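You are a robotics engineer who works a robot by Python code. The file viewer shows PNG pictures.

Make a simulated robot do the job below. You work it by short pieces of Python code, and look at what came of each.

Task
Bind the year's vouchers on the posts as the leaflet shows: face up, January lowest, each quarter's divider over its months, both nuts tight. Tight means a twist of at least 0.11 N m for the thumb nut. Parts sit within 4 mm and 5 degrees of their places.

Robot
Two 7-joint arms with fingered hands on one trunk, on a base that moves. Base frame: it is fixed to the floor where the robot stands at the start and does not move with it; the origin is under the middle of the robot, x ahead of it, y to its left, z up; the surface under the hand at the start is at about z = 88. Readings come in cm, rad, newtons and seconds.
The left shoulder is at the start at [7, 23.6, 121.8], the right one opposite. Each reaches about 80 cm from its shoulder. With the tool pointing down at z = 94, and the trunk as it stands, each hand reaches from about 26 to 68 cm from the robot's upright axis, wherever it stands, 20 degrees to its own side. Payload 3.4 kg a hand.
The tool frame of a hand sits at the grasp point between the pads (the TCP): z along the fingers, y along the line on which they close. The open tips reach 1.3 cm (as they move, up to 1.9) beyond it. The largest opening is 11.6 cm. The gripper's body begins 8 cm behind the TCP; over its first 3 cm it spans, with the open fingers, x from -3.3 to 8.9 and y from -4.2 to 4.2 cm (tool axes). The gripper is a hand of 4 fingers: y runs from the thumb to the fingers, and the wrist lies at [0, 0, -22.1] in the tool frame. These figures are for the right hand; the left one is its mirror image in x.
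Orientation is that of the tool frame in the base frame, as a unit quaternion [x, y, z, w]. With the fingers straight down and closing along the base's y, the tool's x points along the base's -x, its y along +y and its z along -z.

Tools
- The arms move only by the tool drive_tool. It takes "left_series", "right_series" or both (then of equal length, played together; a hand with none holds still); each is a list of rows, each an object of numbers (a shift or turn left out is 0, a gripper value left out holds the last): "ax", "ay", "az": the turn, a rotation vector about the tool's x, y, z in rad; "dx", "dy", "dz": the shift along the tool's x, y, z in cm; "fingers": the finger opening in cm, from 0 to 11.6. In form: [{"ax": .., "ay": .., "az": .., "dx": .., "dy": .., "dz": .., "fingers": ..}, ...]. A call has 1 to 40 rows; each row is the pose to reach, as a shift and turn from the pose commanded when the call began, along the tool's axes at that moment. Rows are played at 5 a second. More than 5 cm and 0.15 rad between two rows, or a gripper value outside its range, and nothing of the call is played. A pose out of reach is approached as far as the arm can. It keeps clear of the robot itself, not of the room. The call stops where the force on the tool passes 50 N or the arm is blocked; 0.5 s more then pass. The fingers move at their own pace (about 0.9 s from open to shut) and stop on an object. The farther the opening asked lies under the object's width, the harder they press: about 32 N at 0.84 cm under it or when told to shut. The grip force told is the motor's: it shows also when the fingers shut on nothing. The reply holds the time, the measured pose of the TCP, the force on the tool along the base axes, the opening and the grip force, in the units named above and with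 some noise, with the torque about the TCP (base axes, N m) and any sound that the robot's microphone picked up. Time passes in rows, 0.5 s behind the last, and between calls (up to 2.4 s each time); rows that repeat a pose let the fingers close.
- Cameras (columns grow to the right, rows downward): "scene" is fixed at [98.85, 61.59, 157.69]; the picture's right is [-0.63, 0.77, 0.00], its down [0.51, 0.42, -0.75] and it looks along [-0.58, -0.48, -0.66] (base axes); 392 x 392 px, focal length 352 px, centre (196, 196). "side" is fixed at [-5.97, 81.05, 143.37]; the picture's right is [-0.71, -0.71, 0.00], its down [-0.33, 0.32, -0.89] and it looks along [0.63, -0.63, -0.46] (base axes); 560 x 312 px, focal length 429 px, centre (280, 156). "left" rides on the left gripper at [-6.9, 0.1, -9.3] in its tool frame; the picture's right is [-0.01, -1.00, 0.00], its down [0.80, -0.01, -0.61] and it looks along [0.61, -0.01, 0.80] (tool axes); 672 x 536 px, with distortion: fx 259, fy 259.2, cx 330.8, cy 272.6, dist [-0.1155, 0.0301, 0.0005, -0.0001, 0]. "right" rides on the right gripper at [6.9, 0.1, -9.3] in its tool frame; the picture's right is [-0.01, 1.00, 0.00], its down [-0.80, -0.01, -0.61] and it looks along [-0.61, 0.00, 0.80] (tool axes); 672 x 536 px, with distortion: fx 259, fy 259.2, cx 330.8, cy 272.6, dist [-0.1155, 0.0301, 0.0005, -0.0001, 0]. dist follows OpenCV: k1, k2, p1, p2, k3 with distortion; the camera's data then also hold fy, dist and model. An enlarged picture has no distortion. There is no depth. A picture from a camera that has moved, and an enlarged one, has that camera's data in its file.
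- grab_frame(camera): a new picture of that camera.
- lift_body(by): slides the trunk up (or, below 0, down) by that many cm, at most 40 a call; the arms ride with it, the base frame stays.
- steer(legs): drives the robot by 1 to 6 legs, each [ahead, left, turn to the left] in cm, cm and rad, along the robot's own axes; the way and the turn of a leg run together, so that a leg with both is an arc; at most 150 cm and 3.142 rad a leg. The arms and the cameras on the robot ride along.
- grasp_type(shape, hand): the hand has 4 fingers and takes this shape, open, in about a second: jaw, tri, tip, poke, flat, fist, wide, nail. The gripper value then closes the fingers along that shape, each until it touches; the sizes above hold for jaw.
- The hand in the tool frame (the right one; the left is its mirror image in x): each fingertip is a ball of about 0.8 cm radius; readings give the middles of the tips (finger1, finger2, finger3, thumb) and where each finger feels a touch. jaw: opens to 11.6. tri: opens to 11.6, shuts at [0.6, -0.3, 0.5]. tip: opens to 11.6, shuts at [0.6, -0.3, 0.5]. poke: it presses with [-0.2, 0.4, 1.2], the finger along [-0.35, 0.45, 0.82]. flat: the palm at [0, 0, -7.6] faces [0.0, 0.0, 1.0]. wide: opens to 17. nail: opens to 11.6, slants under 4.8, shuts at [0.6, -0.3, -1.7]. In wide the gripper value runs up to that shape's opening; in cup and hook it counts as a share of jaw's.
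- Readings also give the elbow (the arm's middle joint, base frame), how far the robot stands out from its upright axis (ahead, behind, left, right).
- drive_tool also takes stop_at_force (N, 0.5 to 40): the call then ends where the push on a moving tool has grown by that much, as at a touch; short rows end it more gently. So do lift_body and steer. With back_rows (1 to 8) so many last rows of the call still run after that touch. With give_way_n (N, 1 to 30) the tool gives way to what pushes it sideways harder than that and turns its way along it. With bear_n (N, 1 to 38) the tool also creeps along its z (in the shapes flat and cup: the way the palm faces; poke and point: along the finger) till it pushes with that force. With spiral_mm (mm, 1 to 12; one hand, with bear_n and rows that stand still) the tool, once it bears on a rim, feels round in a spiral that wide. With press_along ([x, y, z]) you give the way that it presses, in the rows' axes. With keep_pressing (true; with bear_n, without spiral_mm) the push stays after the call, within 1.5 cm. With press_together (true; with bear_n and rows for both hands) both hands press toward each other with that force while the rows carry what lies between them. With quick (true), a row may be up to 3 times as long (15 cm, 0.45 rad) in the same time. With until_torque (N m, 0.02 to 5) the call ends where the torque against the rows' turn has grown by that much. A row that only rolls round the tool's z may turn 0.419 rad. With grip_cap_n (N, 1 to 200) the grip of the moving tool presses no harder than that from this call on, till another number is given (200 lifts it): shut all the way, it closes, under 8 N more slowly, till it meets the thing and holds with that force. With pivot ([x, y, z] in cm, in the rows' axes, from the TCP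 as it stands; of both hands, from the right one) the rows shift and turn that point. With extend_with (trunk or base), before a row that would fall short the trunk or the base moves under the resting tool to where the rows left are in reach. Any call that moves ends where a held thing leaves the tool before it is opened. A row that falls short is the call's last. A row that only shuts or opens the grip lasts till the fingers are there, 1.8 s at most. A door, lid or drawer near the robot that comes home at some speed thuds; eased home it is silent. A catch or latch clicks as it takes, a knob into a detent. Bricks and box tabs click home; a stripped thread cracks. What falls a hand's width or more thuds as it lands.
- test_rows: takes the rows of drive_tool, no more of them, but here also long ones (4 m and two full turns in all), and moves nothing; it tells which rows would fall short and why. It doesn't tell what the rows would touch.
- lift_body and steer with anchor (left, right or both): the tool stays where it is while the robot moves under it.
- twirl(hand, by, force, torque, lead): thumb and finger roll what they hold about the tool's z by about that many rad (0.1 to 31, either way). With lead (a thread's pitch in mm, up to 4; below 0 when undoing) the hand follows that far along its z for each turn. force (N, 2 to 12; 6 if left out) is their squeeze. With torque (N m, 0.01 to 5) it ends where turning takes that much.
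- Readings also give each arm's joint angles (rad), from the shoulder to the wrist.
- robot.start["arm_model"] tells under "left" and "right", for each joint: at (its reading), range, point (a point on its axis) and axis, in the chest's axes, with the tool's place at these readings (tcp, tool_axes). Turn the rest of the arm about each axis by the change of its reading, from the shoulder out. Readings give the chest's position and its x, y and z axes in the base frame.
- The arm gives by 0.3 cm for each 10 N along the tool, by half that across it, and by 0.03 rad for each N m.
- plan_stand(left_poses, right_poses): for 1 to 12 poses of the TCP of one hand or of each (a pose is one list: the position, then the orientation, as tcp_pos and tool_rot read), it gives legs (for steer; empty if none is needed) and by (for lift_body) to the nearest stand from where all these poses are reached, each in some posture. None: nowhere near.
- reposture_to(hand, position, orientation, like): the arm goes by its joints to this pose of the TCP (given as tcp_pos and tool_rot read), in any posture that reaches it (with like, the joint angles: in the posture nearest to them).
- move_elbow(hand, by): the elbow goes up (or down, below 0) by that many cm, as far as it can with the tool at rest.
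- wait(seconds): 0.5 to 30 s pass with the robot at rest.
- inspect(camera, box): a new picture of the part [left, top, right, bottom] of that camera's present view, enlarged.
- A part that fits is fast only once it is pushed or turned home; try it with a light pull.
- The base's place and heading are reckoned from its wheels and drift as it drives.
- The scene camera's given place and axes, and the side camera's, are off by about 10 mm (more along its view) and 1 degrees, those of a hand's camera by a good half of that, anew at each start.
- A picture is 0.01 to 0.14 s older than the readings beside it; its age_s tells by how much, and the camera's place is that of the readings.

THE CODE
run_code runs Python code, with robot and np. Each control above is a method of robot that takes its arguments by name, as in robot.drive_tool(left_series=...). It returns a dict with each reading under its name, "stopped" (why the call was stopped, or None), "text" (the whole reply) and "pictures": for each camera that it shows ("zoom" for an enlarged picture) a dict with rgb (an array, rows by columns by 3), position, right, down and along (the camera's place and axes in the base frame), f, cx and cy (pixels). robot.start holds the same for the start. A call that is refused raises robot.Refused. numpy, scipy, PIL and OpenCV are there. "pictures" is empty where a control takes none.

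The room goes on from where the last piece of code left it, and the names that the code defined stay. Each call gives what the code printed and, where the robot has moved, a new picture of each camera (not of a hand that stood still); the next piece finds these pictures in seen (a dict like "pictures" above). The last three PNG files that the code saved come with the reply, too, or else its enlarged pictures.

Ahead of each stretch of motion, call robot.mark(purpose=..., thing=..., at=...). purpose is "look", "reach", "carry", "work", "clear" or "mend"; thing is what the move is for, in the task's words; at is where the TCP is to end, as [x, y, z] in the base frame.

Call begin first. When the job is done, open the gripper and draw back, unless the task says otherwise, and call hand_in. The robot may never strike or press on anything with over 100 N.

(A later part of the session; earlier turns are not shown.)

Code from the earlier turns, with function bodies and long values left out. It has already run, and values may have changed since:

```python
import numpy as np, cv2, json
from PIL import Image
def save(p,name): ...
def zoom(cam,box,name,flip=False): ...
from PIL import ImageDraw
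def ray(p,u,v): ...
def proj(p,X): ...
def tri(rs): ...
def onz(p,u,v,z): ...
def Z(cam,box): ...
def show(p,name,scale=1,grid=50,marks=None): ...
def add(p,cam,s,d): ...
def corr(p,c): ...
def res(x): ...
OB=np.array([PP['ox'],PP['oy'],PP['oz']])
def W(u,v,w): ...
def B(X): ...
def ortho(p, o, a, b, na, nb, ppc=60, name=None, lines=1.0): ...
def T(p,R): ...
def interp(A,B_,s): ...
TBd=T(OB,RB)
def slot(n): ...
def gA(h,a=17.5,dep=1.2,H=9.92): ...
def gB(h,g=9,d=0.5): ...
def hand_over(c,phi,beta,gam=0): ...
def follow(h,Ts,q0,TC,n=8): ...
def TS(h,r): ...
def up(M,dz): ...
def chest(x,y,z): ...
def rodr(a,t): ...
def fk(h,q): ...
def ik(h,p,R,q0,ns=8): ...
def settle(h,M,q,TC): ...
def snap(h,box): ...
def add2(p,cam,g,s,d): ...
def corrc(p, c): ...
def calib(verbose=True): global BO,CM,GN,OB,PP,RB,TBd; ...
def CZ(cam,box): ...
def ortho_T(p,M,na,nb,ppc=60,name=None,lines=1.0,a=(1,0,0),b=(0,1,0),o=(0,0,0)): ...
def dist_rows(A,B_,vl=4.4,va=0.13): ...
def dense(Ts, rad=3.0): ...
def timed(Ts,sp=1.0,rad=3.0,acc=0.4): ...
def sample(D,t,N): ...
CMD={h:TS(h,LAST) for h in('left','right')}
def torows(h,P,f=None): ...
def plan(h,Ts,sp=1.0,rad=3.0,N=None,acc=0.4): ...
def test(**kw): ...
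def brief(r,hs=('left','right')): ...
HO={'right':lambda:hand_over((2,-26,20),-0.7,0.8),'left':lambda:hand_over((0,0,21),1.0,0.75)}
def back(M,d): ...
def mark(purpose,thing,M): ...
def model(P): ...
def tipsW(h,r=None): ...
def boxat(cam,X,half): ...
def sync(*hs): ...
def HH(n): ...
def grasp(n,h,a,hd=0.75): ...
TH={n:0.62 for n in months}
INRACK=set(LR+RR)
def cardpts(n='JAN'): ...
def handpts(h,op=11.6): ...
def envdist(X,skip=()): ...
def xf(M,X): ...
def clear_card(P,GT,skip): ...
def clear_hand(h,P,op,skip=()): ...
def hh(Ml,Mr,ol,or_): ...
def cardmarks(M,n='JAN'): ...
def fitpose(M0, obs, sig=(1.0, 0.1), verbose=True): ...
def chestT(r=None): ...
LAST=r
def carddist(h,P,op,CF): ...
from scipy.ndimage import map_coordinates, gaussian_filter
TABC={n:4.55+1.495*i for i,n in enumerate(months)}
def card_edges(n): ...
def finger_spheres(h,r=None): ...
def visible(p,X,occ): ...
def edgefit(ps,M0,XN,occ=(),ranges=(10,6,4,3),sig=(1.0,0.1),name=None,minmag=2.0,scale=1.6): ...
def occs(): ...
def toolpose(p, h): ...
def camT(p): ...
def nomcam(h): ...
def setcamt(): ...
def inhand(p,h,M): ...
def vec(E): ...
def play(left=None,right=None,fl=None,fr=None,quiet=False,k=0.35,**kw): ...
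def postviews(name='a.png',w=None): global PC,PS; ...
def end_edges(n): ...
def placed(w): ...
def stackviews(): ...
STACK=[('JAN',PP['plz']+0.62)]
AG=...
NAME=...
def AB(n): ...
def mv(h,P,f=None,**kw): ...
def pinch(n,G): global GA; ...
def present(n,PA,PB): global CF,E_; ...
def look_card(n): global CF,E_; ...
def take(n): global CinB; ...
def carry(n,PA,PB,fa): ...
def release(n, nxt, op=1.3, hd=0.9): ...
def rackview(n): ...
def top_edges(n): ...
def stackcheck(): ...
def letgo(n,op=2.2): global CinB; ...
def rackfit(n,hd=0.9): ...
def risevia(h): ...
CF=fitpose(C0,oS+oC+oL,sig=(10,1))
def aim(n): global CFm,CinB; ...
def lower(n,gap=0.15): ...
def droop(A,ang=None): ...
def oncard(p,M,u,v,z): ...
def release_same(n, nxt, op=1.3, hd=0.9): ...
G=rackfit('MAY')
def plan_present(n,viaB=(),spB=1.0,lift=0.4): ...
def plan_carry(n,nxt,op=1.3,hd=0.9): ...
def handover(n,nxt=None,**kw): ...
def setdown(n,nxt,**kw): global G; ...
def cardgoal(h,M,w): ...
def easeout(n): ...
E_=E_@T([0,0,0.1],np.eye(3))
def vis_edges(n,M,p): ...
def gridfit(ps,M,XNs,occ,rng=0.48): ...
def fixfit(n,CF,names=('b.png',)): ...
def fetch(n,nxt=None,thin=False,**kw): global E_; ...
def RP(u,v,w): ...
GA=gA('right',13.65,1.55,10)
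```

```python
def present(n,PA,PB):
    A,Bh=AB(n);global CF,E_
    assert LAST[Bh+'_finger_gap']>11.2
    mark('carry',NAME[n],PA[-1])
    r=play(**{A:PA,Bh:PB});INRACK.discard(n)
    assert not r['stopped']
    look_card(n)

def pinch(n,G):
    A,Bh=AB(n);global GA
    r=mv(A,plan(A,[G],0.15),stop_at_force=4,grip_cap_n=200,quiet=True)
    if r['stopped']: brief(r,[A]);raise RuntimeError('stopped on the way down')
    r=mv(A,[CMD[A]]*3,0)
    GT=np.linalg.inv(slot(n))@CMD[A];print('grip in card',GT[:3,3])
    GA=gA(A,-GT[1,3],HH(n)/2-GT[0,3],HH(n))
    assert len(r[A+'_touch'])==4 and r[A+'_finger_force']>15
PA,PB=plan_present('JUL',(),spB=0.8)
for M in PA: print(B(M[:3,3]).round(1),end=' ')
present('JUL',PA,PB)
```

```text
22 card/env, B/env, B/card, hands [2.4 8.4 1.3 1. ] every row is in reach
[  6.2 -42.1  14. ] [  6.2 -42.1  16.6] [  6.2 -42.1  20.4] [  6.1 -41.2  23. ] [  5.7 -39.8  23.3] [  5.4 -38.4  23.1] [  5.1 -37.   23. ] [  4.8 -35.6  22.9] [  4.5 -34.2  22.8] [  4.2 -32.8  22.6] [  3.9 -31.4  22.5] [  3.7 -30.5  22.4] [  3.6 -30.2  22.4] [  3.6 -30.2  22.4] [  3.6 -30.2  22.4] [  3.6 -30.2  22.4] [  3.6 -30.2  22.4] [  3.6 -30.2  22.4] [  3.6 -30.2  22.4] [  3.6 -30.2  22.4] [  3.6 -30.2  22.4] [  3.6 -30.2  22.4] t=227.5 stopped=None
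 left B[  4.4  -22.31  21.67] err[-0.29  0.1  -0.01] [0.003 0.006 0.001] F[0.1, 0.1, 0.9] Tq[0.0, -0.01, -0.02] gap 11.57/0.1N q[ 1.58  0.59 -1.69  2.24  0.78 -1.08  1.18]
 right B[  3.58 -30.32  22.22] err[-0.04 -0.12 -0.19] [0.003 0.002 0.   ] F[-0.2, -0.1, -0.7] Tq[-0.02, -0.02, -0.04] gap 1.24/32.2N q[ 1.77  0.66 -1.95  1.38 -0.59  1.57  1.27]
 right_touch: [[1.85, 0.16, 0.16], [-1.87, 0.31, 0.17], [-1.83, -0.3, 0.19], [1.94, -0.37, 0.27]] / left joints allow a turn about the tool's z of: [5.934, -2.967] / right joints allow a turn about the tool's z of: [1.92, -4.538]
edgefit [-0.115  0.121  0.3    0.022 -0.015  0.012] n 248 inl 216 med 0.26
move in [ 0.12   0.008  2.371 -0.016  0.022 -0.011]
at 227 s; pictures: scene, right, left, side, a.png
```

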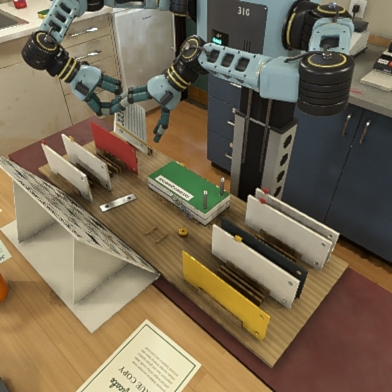

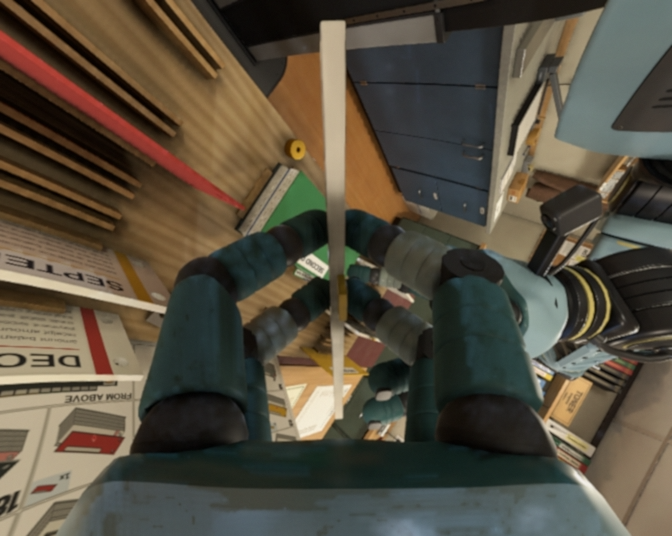

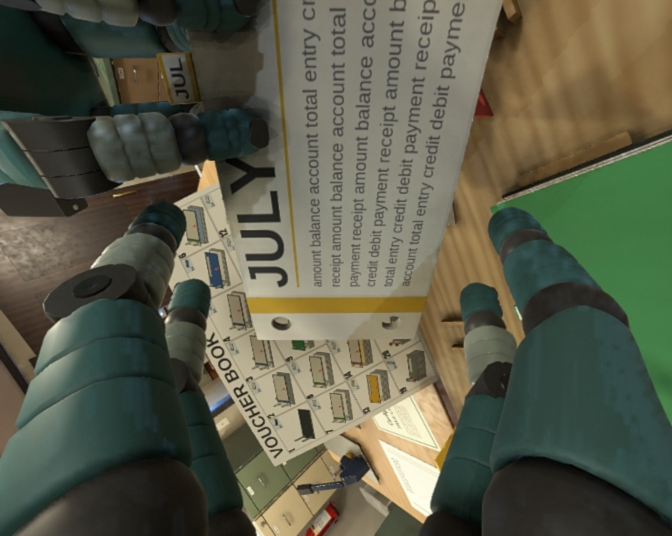

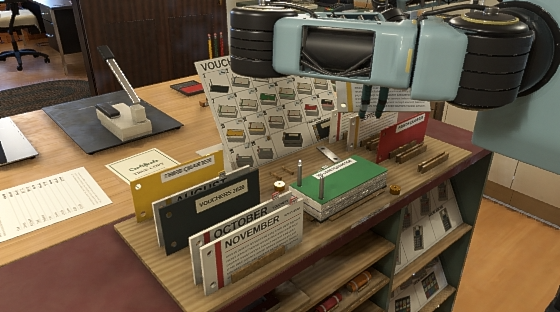

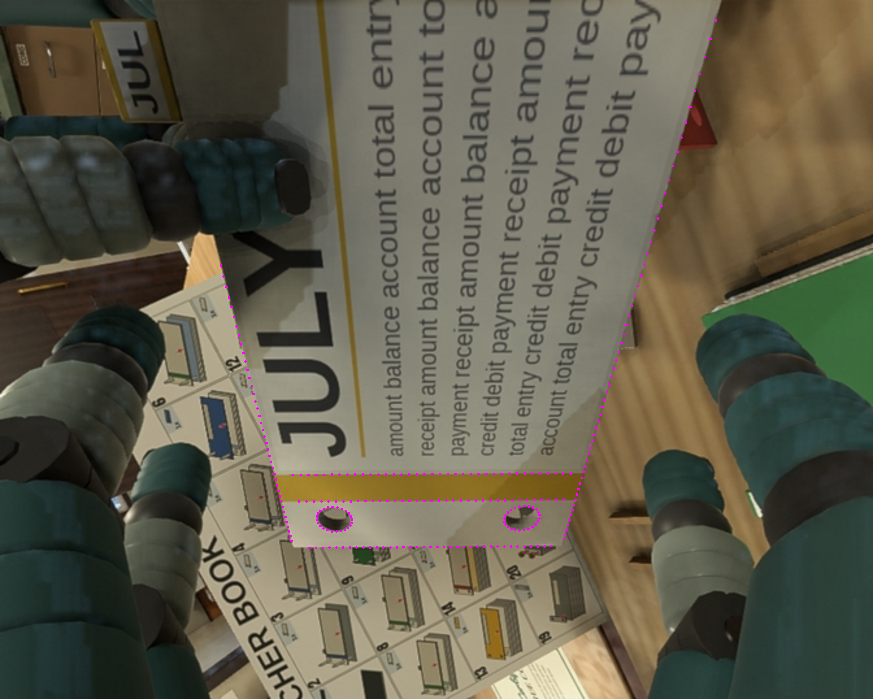

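```python
handover('JUL')
```

```text
t=229.7 stopped=None
 left B[  5.65 -23.4   20.05] err[-0.31 -0.02  0.02] [ 0.003 -0.002 -0.005] F[0.0, -0.1, 0.5] Tq[0.01, -0.01, -0.05] gap 9.91/13.7N q[ 1.54  0.54 -1.71  2.18  0.69 -1.07  1.21]
 left_touch: [[-1.85, 4.94, 0.27], [1.89, 5.05, 0.37], [1.95, -5.0, 0.25], [-1.92, -5.01, 0.35]] / right_touch: [[1.75, 0.18, 0.23], [-1.91, 0.29, 0.25], [-1.86, -0.33, 0.12], [1.88, -0.45, 0.18]] / left joints allow a turn about the tool's z of: [5.934, -2.967]
[[-1.85, 4.94, 0.27], [1.89, 5.05, 0.37], [1.95, -5.0, 0.25], [-1.92, -5.01, 0.35]]
edgefit [ 0.054  0.074 -0.07  -0.003  0.012  0.003] n 230 inl 189 med 0.26
in hand [ 0.074  0.072  0.152  0.012 -0.003 -0.003]
None 2.21 [[-1.91, 4.97, 0.33], [1.92, 4.97, 0.28], [1.86, -4.97, 0.17], [-1.91, -5.04, 0.29]] [-0.4, -0.1, 0.8]
edgefit [-0.001 -0.009  0.017  0.002  0.002  0.001] n 227 inl 195 med 0.27
in hand after letting go [ 0.065  0.076  0.15   0.014 -0.    -0.003]
15 card/env 1.8 B/env 3.2 A/env 10.2 A/card [ 0.6  0.8  2.5  3.5  3.9  4.6  5.2  6.   7.2  8.4 10.2 12.4 14.4 15.9 16.6] hands 1.1
every row is in reach
t=234.9 stopped=None
 left B[-0.11 -5.5  12.24] err[-0.03  0.07 -0.04] [0.001 0.001 0.002] F[-0.5, -0.1, 0.2] Tq[0.09, -0.03, -0.01] gap 9.91/14.0N q[ 1.49  0.79 -1.69  2.09  1.42 -1.44  1.31]
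 right B[  6.9  -32.96  26.67] err[0.01 0.09 0.19] [0.001 0.001 0.   ] F[0.9, -0.5, -0.4] Tq[0.02, -0.01, -0.02] gap 2.34/0.1N q[ 1.8   0.61 -1.92  1.16 -0.57  1.74  1.22]
 left_touch: [[-1.87, 5.0, 0.23], [1.96, 4.98, 0.31], [1.89, -5.02, 0.41], [-1.89, -5.02, 0.31]] / left joints allow a turn about the tool's z of: [4.189, -1.745] / right joints allow a turn about the tool's z of: [1.92, -4.363]
edgefit [ 0.013  0.012  0.034  0.007 -0.002 -0.001] n 247 inl 222 med 0.24
in hand [ 0.077  0.085  0.164  0.012  0.006 -0.003]
by hand camera [ 0.011  1.517 12.011  0.006 -0.004  0.001] by command [-0.004  1.536 12.149  0.007 -0.001  0.   ]
gridfit [-0.105  0.    -0.015] score 1.552 single best [np.float64(0.783), np.float64(0.775)] median 0.591
holes in board frame [[-3.4, 0.025, 12.046], [3.2, 0.028, 12.063]] rot [ 0.007 -0.003  0.001]
at 235 s; pictures: scene, right, left, side, a.png, b.png
```

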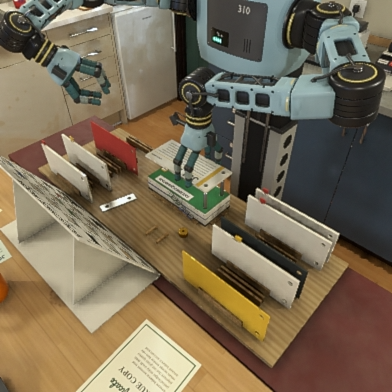

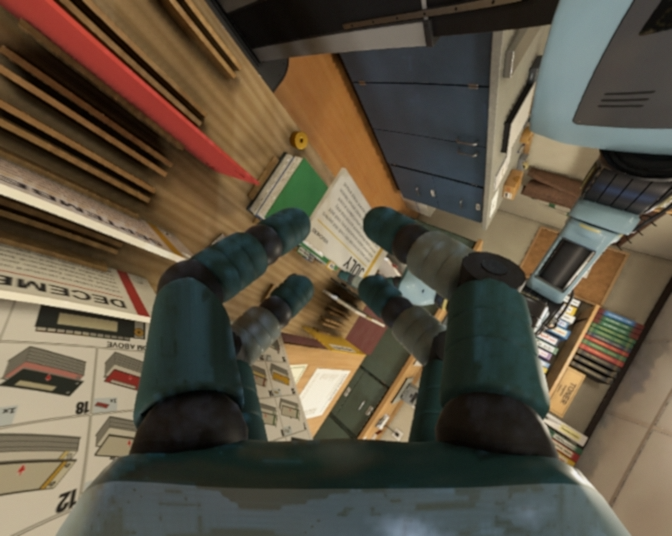

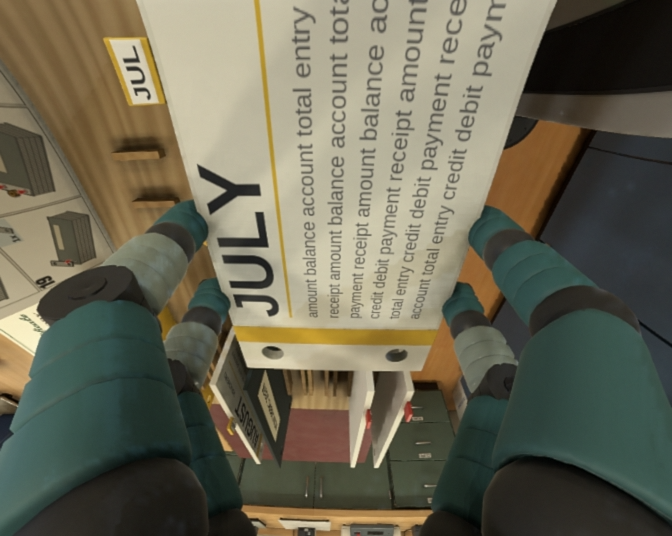

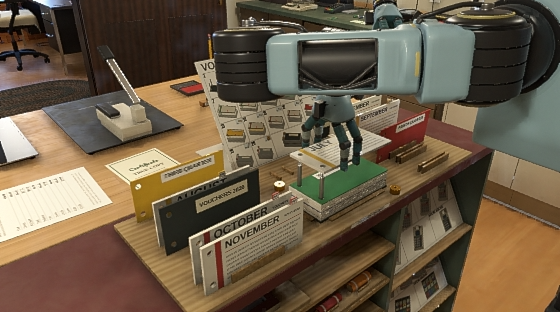

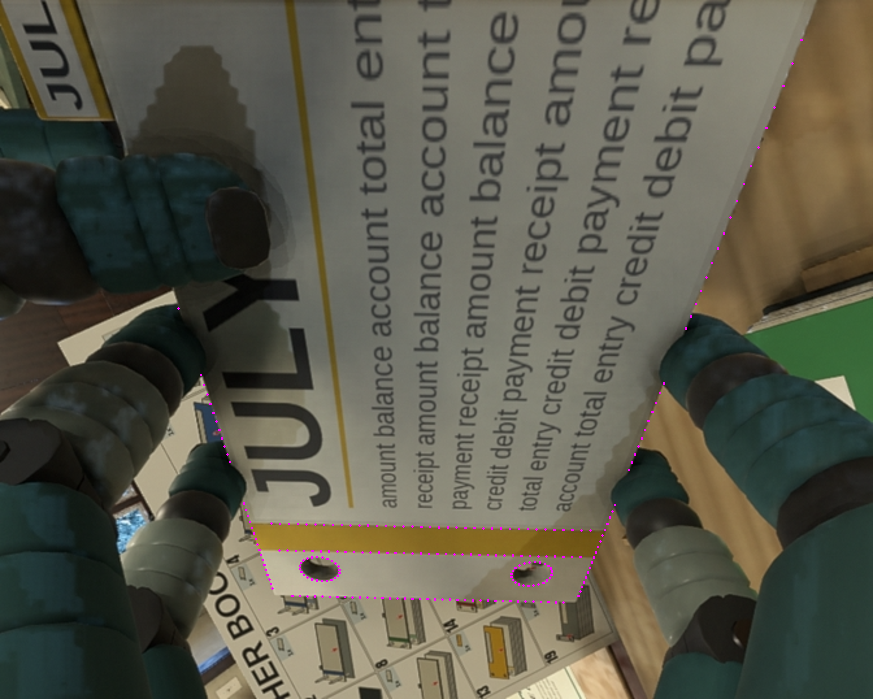

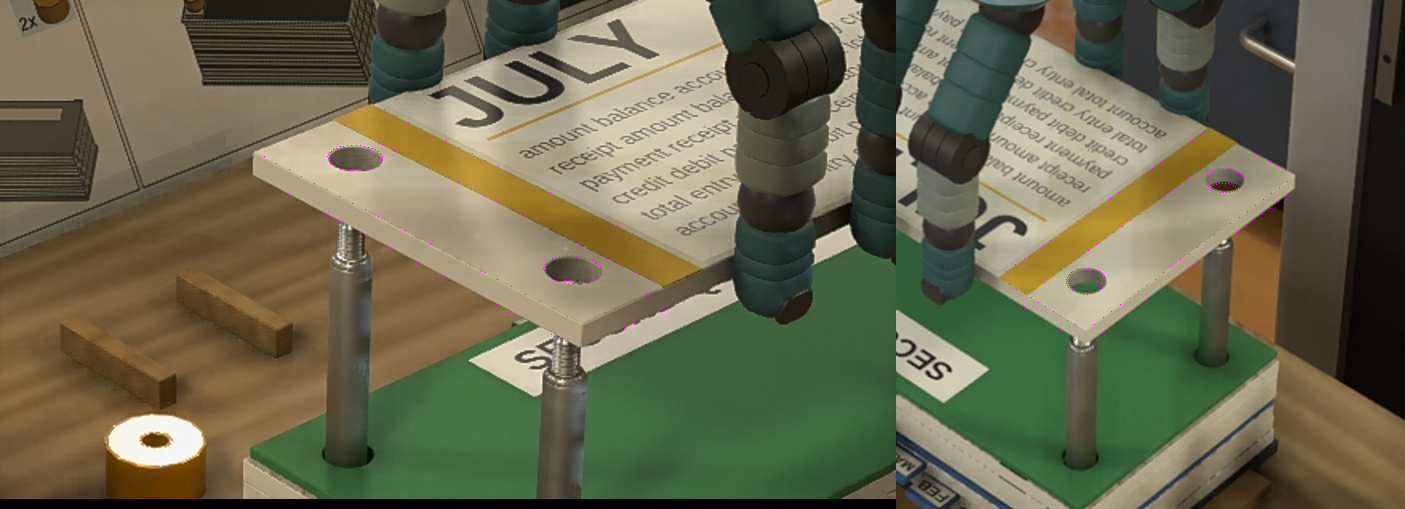

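```python
def plan_release(n,nxt,op,hd):
    A,Bh=AB(n)
    a=CMD[Bh].copy();a[2,3]=max(OB[2]+15.0,a[2,3]+4)
    G=grasp(nxt,Bh,AG[nxt][0],hd)
    b=G.copy();b[2,3]=max(a[2,3],G[2,3]+3.5+hd)
    P=plan(Bh,[a,b,up(G,1.7+hd)],[0.9,1,0.5],rad=[0,3.5,2.5,0])
    k=next(i for i,M in enumerate(P) if M[2,3]>CMD[Bh][2,3]+2.5)+1
    m=max(min(6,len(P)-k-2),1);f=[11.6]*k+list(np.linspace(11.6,op,m+1)[1:])+[op]*(len(P)-k-m)
    GB_=HO[Bh]()@gB(A,AG[nxt][1],0.1)
    PA=plan(A,[back(GB_,8)],1.0)
    d=max(len(P)-len(PA),4);PA=[CMD[A]]*d+PA
    N=len(PA);f+=[op]*(N-len(P));P=P+[P[-1]]*(N-len(P));fa=[None]*(d+2)+[11.6]*(N-d-2)
    hs=np.array([(hh(Ma,Mb,11.6,o) if A=='left' else hh(Mb,Ma,o,11.6)) for Ma,Mb,o in zip(PA,P,f)])
    cb=np.array([clear_hand(Bh,[M],o)[0] for M,o in zip(P,f)]);ca=clear_hand(A,PA,11.6)
    tt=test(**{A:PA,Bh:P}).split('\n')[0]
    print(N,d,tt,'B/env',cb.round(1),'A/env',ca.min().round(1),'hands',hs.min().round(1))
    return PA,P,fa,f,G,(tt.startswith('every') and hs.min()>3 and ca.min()>2 and cb.min()>0.3)

def release(n,nxt,op=1.3,hd=0.9):
    A,Bh=AB(n)
    a=CMD[Bh].copy();a[2,3]=max(OB[2]+15.0,a[2,3]+4)
    mark('clear',NAME[n],a)
    r=mv(Bh,[CMD[Bh]]*2,11.6,quiet=True);assert not r['stopped']
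    STACK.append((n,STACK[-1][1]+TH[n]))
    if nxt and AB(nxt)[0]==Bh:
        PA,P,fa,f,G,ok=plan_release(n,nxt,op,hd);assert ok
        mark('reach',NAME[nxt],G)
        r=play(**{A:PA,Bh:P,'f'+A[0]:fa,'f'+Bh[0]:f});assert not r['stopped']
for n_,hd_,op_ in (('AUG',0.9,1.3),('AUG',1.15,1.3),('AUG',1.4,1.3),('AUG',1.4,1.1),('OCT',1.15,1.3),('OCT',1.4,1.3)):
    print(n_,hd_,op_,clear_hand('left',[grasp(n_,'left',14.4,hd_)],op_,[n_]))
_=plan_release('JUL','AUG',1.3,1.15)
```

```text
AUG 0.9 1.3 [-0.325]
AUG 1.15 1.3 [-0.325]
AUG 1.4 1.3 [-0.325]
AUG 1.4 1.1 [-0.249]
OCT 1.15 1.3 [-0.513]
OCT 1.4 1.3 [-0.763]
24 4 every row is in reach B/env [3.9 4.6 3.5 4.  3.9 3.9 4.  2.9 1.1 0.4 0.4 0.4 0.4 0.4 0.4 0.4 0.4 0.4 0.4 0.4 0.4 0.4 0.4 0.4] A/env 9.7 hands 13.9
at 235 s; pictures: scene, side
```

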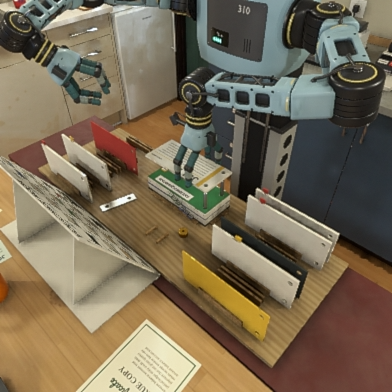

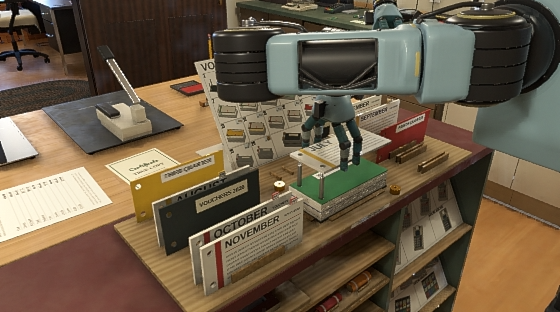

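```python
print(LAST['right_fingertips'],LAST['right_finger_gap'])
p=CZ('right',[110,150,570,480])
Mt=toolpose(p,'right')
mk=[]
for x in(1.9,-1.9):
    for y in np.arange(0,6.1,1):
        for z in np.arange(-4,1.1,1):
            if x>0: mk.append(xf(Mt,np.array([[x,y,z]]))[0]);mk.append(xf(Mt,np.array([[x,-y,z]]))[0])
im=Image.fromarray(p['rgb']);s=1.8;im=im.resize((int(im.width*s),int(im.height*s)),Image.BICUBIC);d=ImageDraw.Draw(im)
for u,v in proj(p,np.array(mk))*s: d.ellipse([u-2,v-2,u+2,v+2],fill=(255,0,255))
im.save('a.png')
# rectified view on the plane x=1.9
ys=np.arange(-7,7,0.0125);zs=np.arange(-5,2,0.0125);Y,Z_=np.meshgrid(ys,zs)
uv=proj(p,xf(Mt,np.c_[np.full(Y.size,1.9),Y.ravel(),Z_.ravel()]))
im=np.stack([map_coordinates(p['rgb'][...,c].astype(float),[uv[:,1]-.5,uv[:,0]-.5],order=1).reshape(Y.shape) for c in range(3)],-1)
im=Image.fromarray((255*(im/255)**0.7).astype(np.uint8));d=ImageDraw.Draw(im)
for y in range(-7,8): d.line([((y+7)*80,0),((y+7)*80,560)],fill=(255,0,255));d.text(((y+7)*80+2,2),str(y),fill=(255,255,0))
for z in range(-5,3): d.line([(0,(z+5)*80),(1120,(z+5)*80)],fill=(255,0,255));d.text((2,(z+5)*80+2),str(z),fill=(255,255,0))
im.save('b.png')
```

```text
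[[1.86, 1.9, 0.55], [-1.91, 1.89, 0.43], [-1.85, -1.92, 0.58], [1.81, -1.87, 0.43]] 2.34
at 235 s; pictures: a.png, b.png
```

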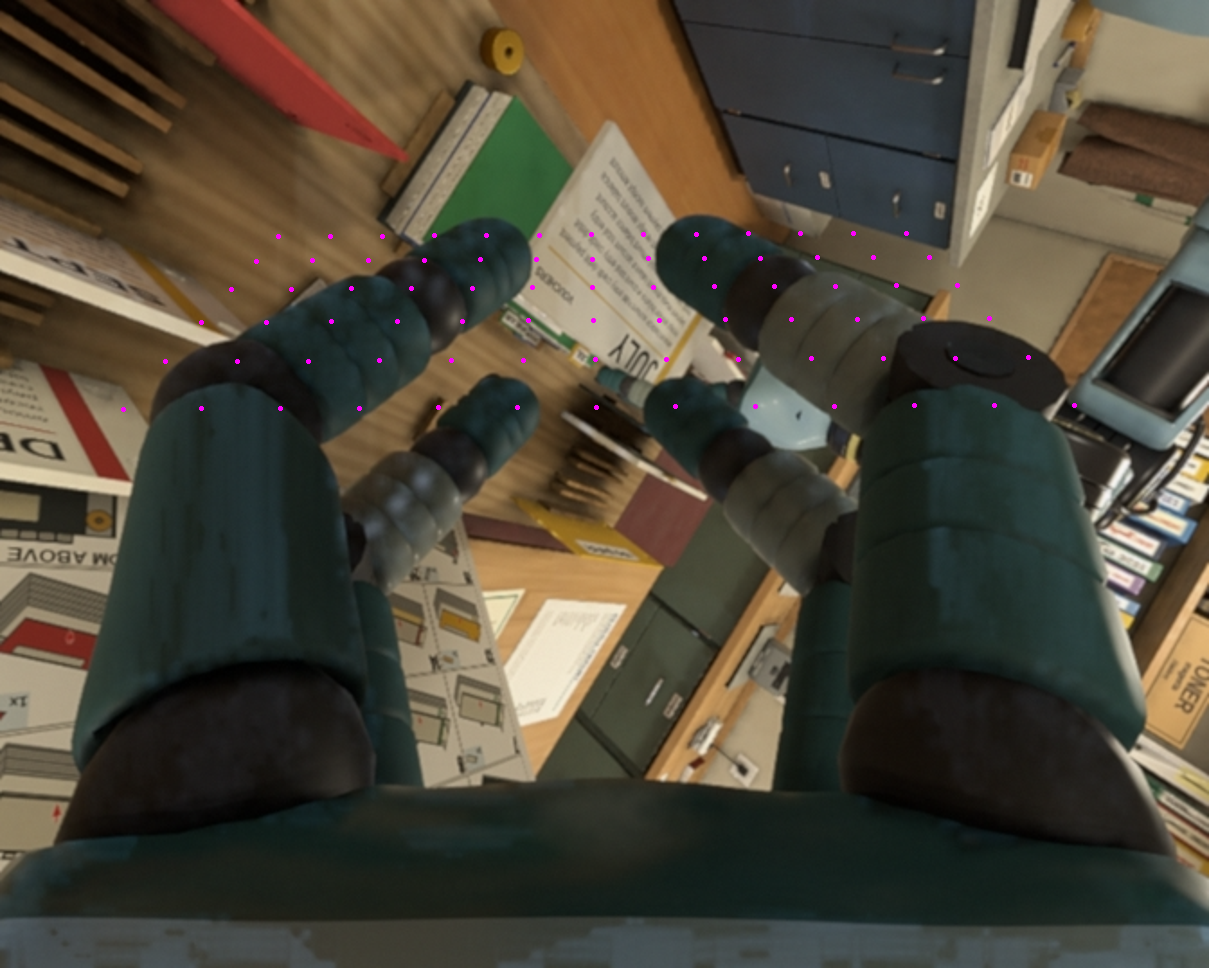

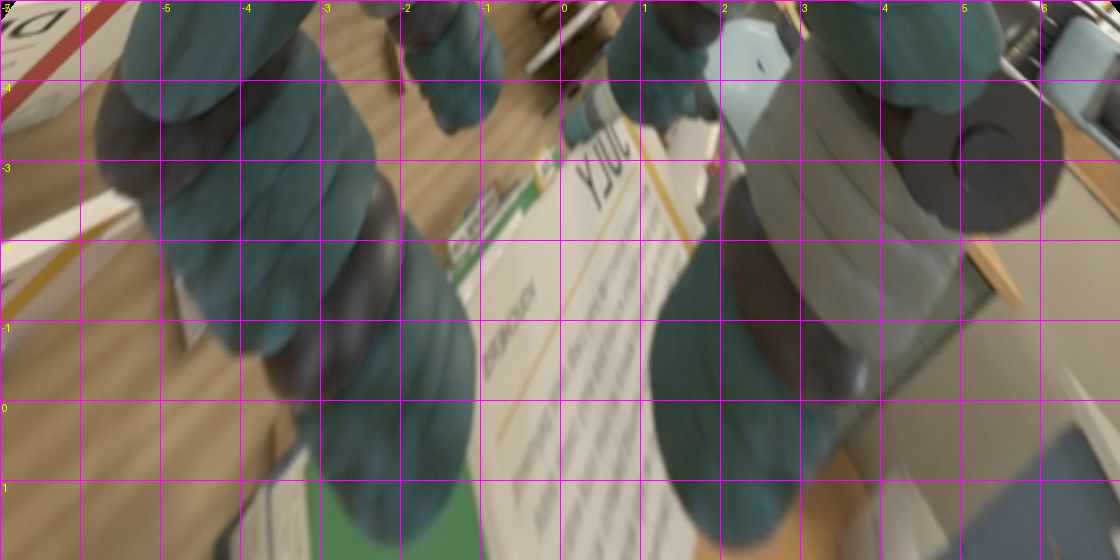

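```python
setdown('JUL','AUG',op=1.2,hd=1.05)
print(vec(np.linalg.inv(CMD['left'])@G))
```

```text
lower to 5.19 gap 0.19 rows 14
t=238.1 stopped=None
 left B[ 0.01 -5.56  5.33] err[ 0.03  0.07 -0.1 ] [0.005 0.004 0.004] F[-0.9, -0.2, -0.6] Tq[0.03, -0.01, 0.03] gap 9.91/13.8N q[ 1.38  0.74 -1.78  1.99  1.29 -1.32  1.3 ]
 left_touch: [[-2.02, 5.0, 0.28], [1.92, 5.0, 0.3], [1.87, -5.03, 0.37], [-1.9, -4.98, 0.28]] / left joints allow a turn about the tool's z of: [4.363, -1.745]
edgefit [-0.004  0.002  0.003  0.001  0.001  0.001] n 233 inl 209 med 0.25
in hand [ 0.08   0.085  0.17   0.013  0.008 -0.003] on board [0.159 1.413 5.234 0.006 0.007 0.001]
edgefit [-0.005  0.003  0.003  0.001  0.     0.001] n 231 inl 208 med 0.25
24 4 every row is in reach B/env [2.3 3.1 3.1 2.3 3.  3.4 2.8 2.7 2.5 1.  0.4 0.4 0.4 0.4 0.4 0.4 0.4 0.4 0.4 0.4 0.4 0.4 0.4 0.4] A/env 9.7 hands 13.9
t=245.5 stopped=None
 left B[ 9.99 15.97 12.1 ] err[-0.02 -0.07  0.01] [ 0.002 -0.004 -0.002] F[0.1, -0.6, -0.7] Tq[0.01, 0.02, -0.01] gap 1.22/0.0N q[ 1.49  1.1  -1.65  1.63  1.52 -1.42  0.53]
 right B[-5.54 -3.17 26.27] err[ 0.35  0.09 -0.25] [-0.     0.002 -0.006] F[0.9, 0.2, 0.3] Tq[0.01, -0.01, 0.01] gap 11.60/0.0N q[ 2.11  0.19 -1.87  2.23 -2.17  0.78  1.47]
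 left joints allow a turn about the tool's z of: [3.491, -2.443] / right joints allow a turn about the tool's z of: [2.618, -5.585]
edgefit [ 0.031 -0.063  0.012  0.001  0.     0.001] n 423 inl 408 med 0.02
JUL centre off [ 0.04 -0.06  5.3 ] expected top 5.3 rot [0.001 0.    0.001]
edgefit [-0.011 -0.     0.048  0.     0.     0.   ] n 147 inl 146 med 0.24
top edge in tool frame [ 0.2  -0.02  2.21]
 by command [0.02 0.   2.12]
[-0.    -0.017  2.754 -0.    -0.     0.   ]
at 246 s; pictures: scene, right, left, side, a.png, b.png, c.png
```

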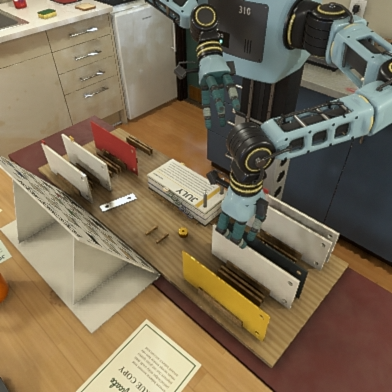

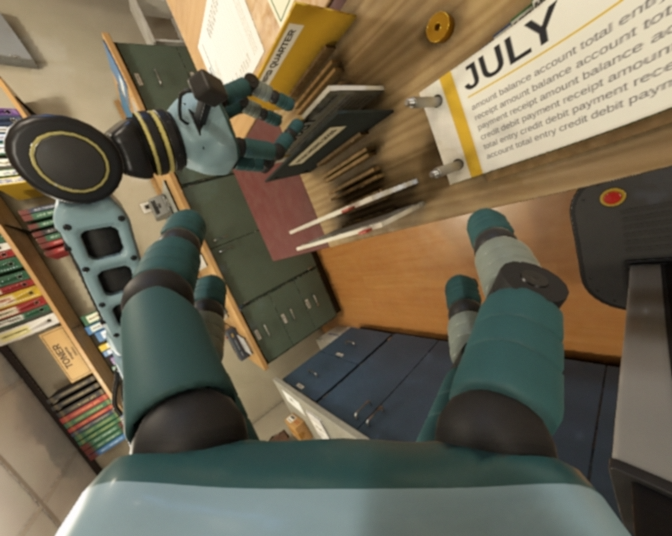

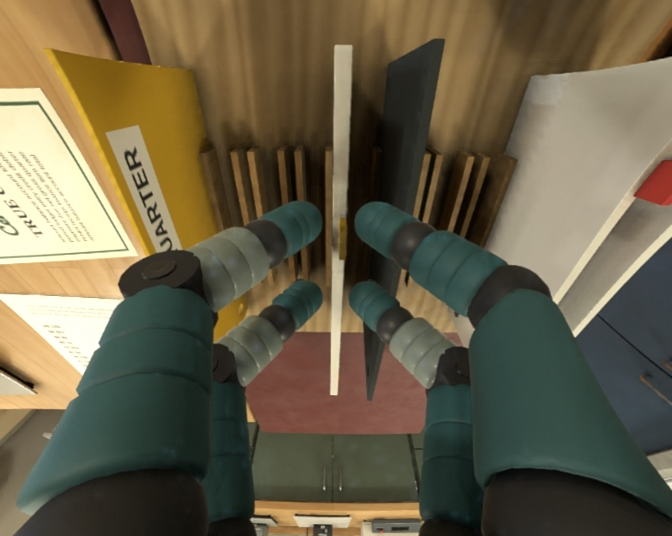

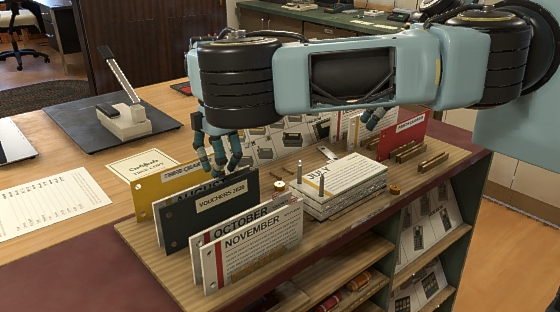

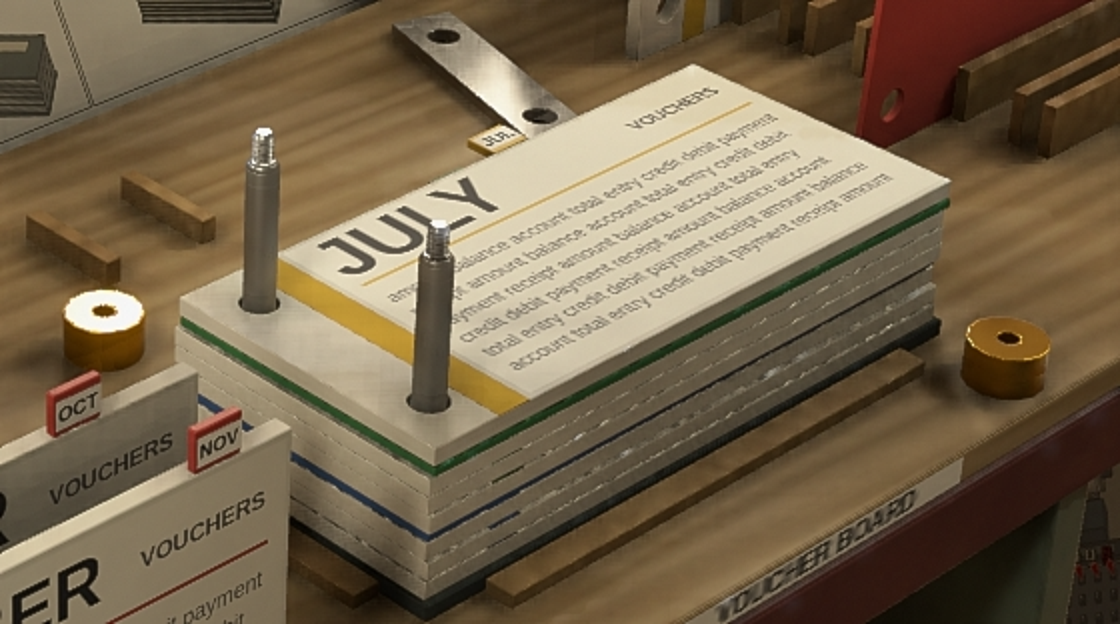

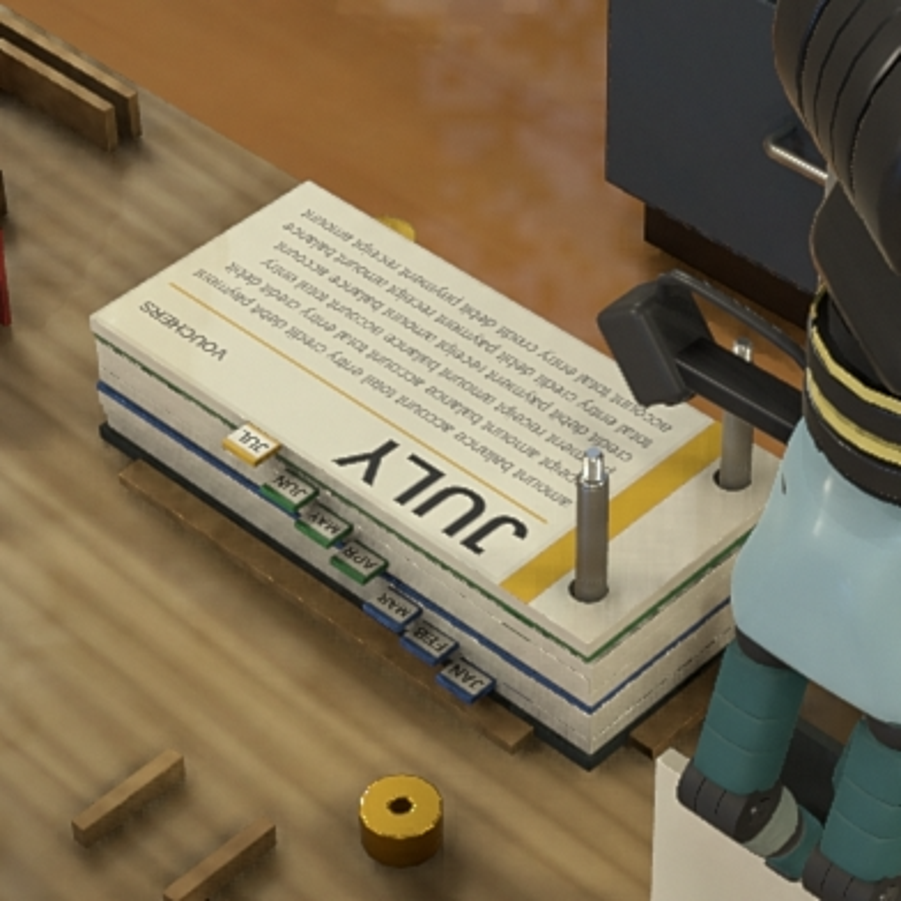

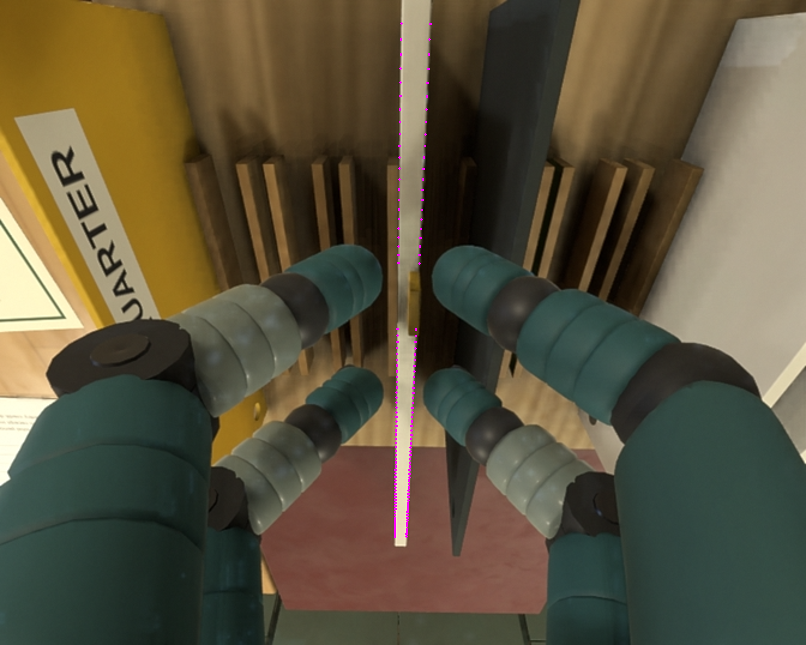

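```python
pinch('AUG',G);easeout('AUG')
```

```text
t=248.2 stopped=None
 left B[ 9.84 15.87  9.32] err[-0.09 -0.1  -0.02] [-0.001 -0.003 -0.001] F[0.7, 0.8, 0.4] Tq[-0.01, -0.02, 0.0] gap 0.32/31.8N q[ 1.44  1.09 -1.67  1.61  1.5  -1.36  0.53]
 left_touch: [[-1.88, 0.43, 0.35], [1.85, 0.35, 0.44], [1.87, -0.36, 0.44], [-1.93, -0.14, 0.24]] / left joints allow a turn about the tool's z of: [3.491, -2.443]
grip in card [  4.349 -14.51    0.106]
t=249.8 stopped=None
 left B[ 9.99 16.02 12.17] err[0.09 0.09 0.04] [-0.002 -0.004 -0.001] F[1.0, 0.9, -1.8] Tq[-0.03, 0.0, 0.02] gap 0.39/32.1N q[ 1.52  1.1  -1.69  1.63  1.54 -1.4   0.53]
 left_touch: [[-1.92, 0.35, 0.38], [1.89, 0.35, 0.36], [1.99, -0.25, 0.38], [-1.99, -0.28, 0.35]] / left joints allow a turn about the tool's z of: [3.491, -2.443]
at 250 s; pictures: scene, left, side, c.png
```

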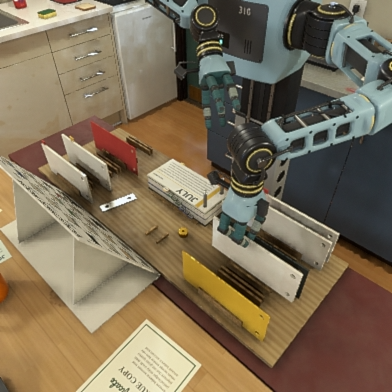

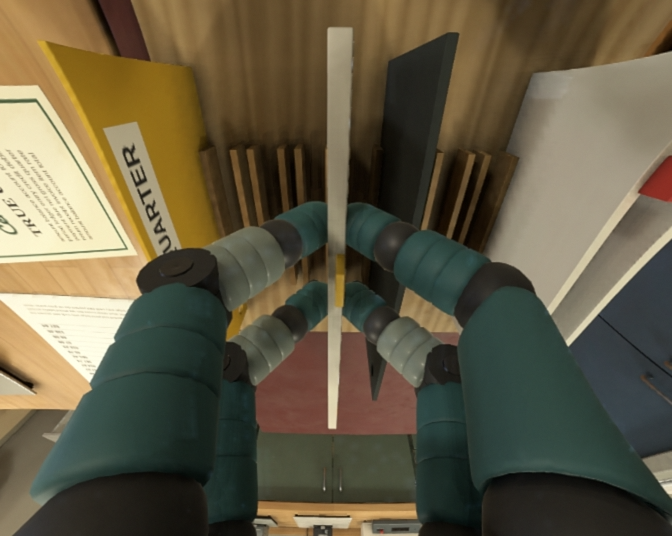

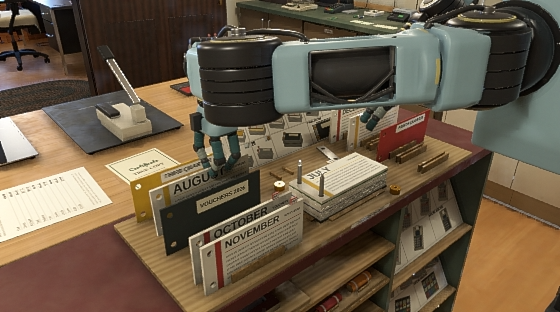

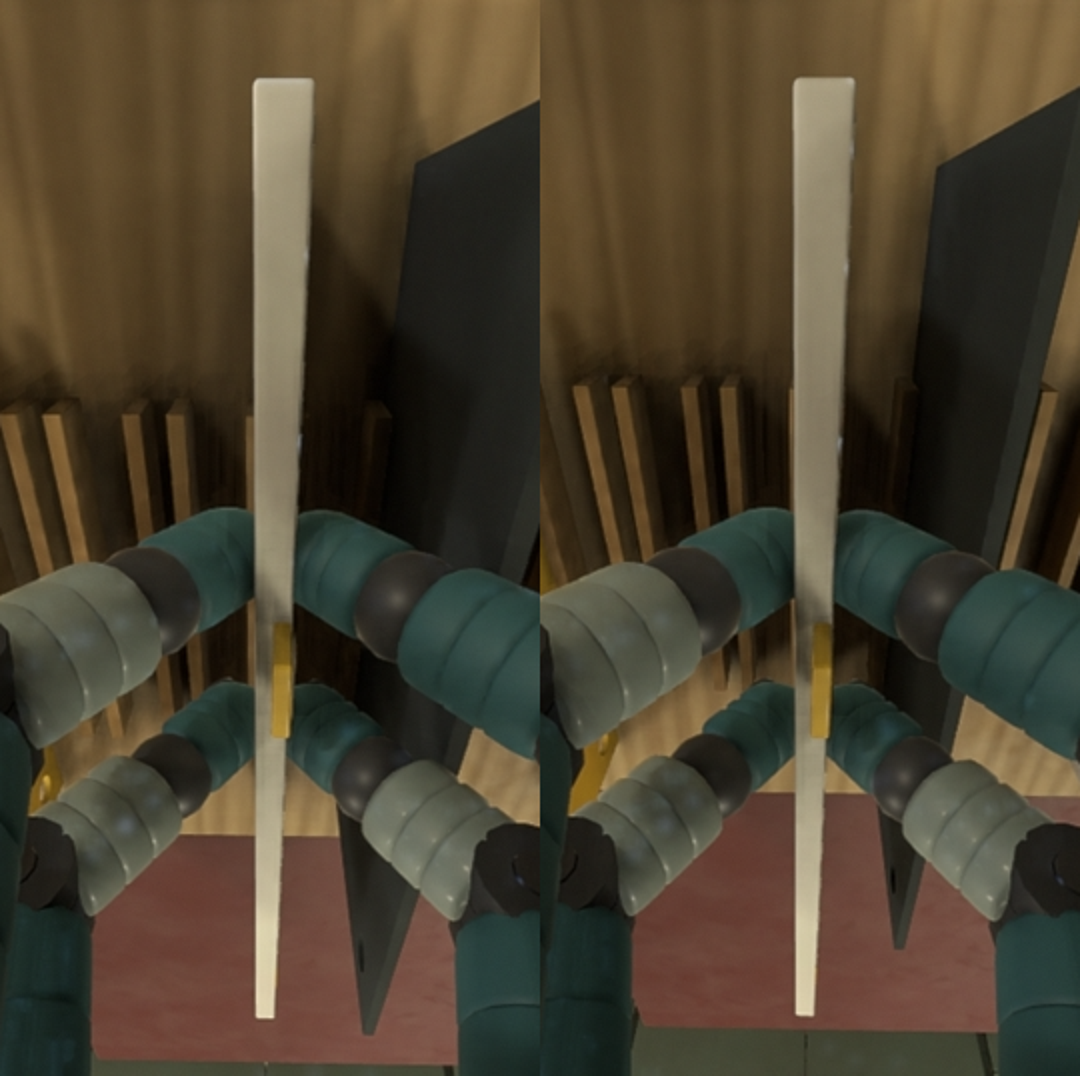

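```python
def onward(n,nxt=None,thin=False,**kw):
    A,Bh=AB(n);global E_
    PA,PB=plan_present(n,risevia(Bh));present(n,PA,PB)
    assert all(t is not None for t in LAST[A+'_touch']) and len(LAST[A+'_touch'])==4
    if thin: E_=E_@T([0,0,0.05],np.eye(3))
    handover(n,nxt,**kw)
onward('AUG')
```

```text
17 card/env, B/env, B/card, hands [2.4 6.8 1.5 1.1] every row is in reach
t=253.7 stopped=None
 left B[ 4.67  0.46 24.31] err[ 0.03 -0.08  0.13] [ 0.002  0.002 -0.003] F[-0.4, 0.0, -0.8] Tq[0.03, -0.04, 0.01] gap 0.38/32.1N q[ 1.54  0.98 -1.52  1.52  2.3  -1.6   1.57]
 right B[-3.69  0.31 22.68] err[ 0.01  0.14 -0.12] [-0.005 -0.003 -0.006] F[0.4, 0.1, 0.0] Tq[-0.06, 0.0, -0.05] gap 11.60/0.0N q[ 2.02  0.04 -1.92  2.05 -2.22  0.75  1.46]
 left_touch: [[-1.92, 0.29, 0.46], [1.93, 0.28, 0.36], [1.86, -0.29, 0.42], [-1.94, -0.18, 0.31]] / left joints allow a turn about the tool's z of: [4.712, -1.571] / right joints allow a turn about the tool's z of: [2.618, -1.92]
edgefit [-0.042 -0.517  0.588  0.015  0.151  0.01 ] n 172 inl 118 med 0.3
move in [ 0.556 -0.072  1.837 -0.15  -0.018 -0.009]
Traceback (most recent call last):
  File "code95", line 7, in <module>
    onward('AUG')
    ~~~~~~^^^^^^^
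  File "code95", line 6, in onward
    handover(n,nxt,**kw)
    ~~~~~~~~^^^^^^^^^^^^
  File "code67", line 10, in handover
    assert np.abs(vec(E_)[:2]).max()<0.9 and 1.5<E_[2,3]<3.2 and np.abs(vec(E_)[3:]).max()<0.09
           ^^^^^^^^^^^^^^^^^^^^^^^^^^^^^^^^^^^^^^^^^^^^^^^^^^^^^^^^^^^^^^^^^^^^^^^^^^^^^^^^^^^^
AssertionError
at 254 s; pictures: scene, right, left, side, a.png
```

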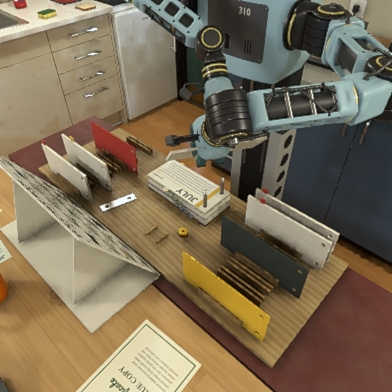

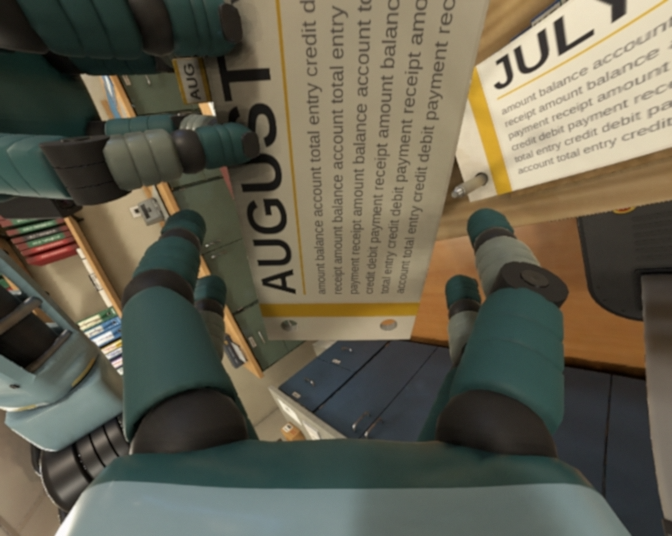

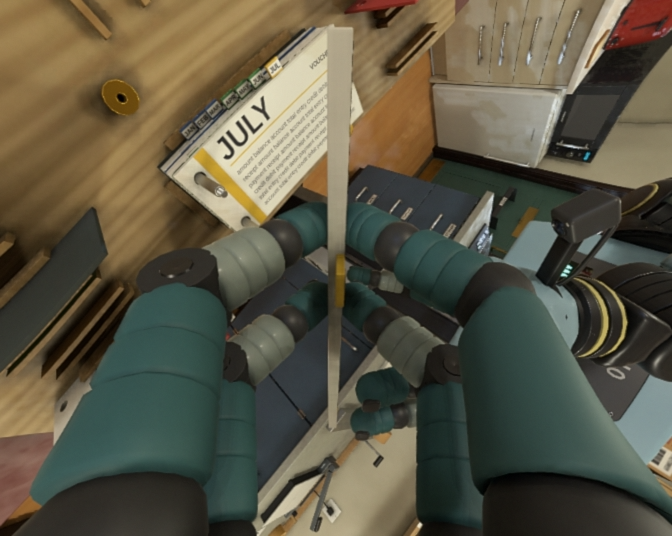

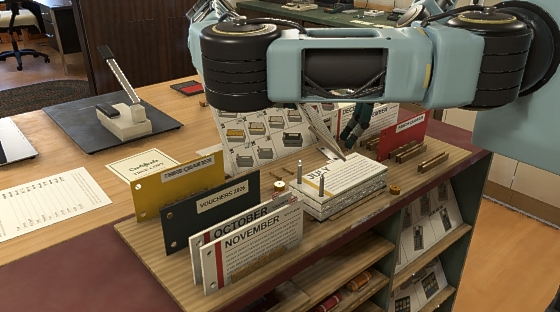

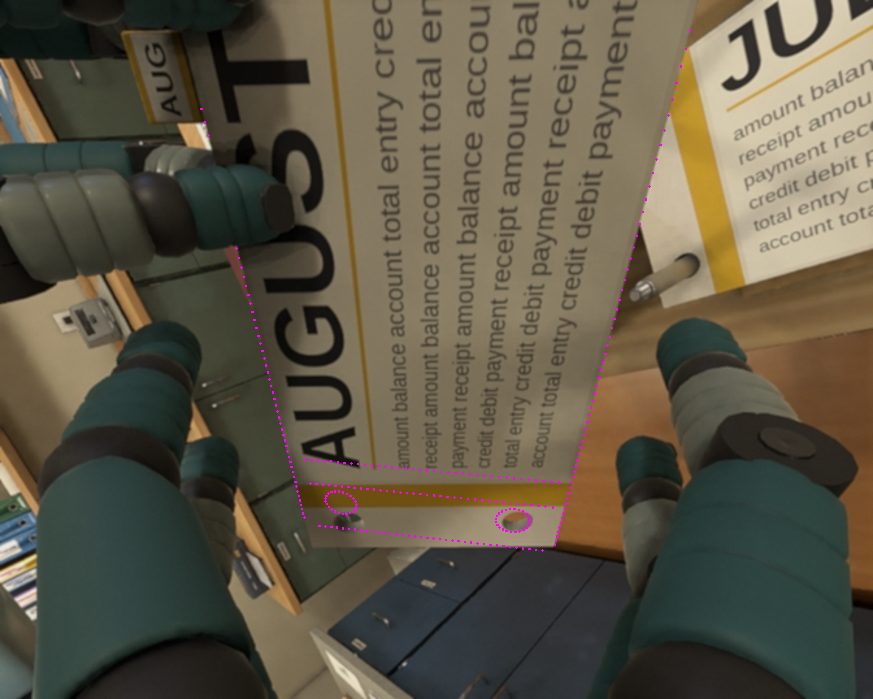

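```python
import io,contextlib
def look_card(n):
    A,Bh=AB(n);global CF,E_
    p=CZ(Bh,[110,60,570,400])
    C0=toolpose(p,Bh)@np.linalg.inv(CMD[Bh])@CMD[A]@np.linalg.inv(GA)@droop(A)
    best=[]
    for dy in(0,-0.35,0.35):
        for dz in(0,-0.3,0.3):
            s=io.StringIO()
            with contextlib.redirect_stdout(s): M=edgefit([p],C0@T([0,dy,dz],np.eye(3)),card_edges(n),occs(),ranges=(10,7,5,3,3),sig=(0.6,0.04))
            best.append((int(s.getvalue().split('inl')[1].split()[0]),M))
    print([b[0] for b in best]);M=max(best,key=lambda b:b[0])[1]
    CF=edgefit([p],M,card_edges(n),occs(),ranges=(3,3),name='a.png',scale=1.3)
    E_=inhand(p,Bh,CF)@gB(Bh,AG[n][1],0.1);print('move in',vec(E_))
look_card('AUG')
```

```text
[119, 152, 244, 154, 153, 119, 244, 244, 244]
edgefit [-0.    -0.001  0.001 -0.    -0.     0.   ] n 266 inl 244 med 0.25
move in [-0.203  0.21   1.89  -0.003 -0.011 -0.011]
at 254 s; pictures: a.png
```

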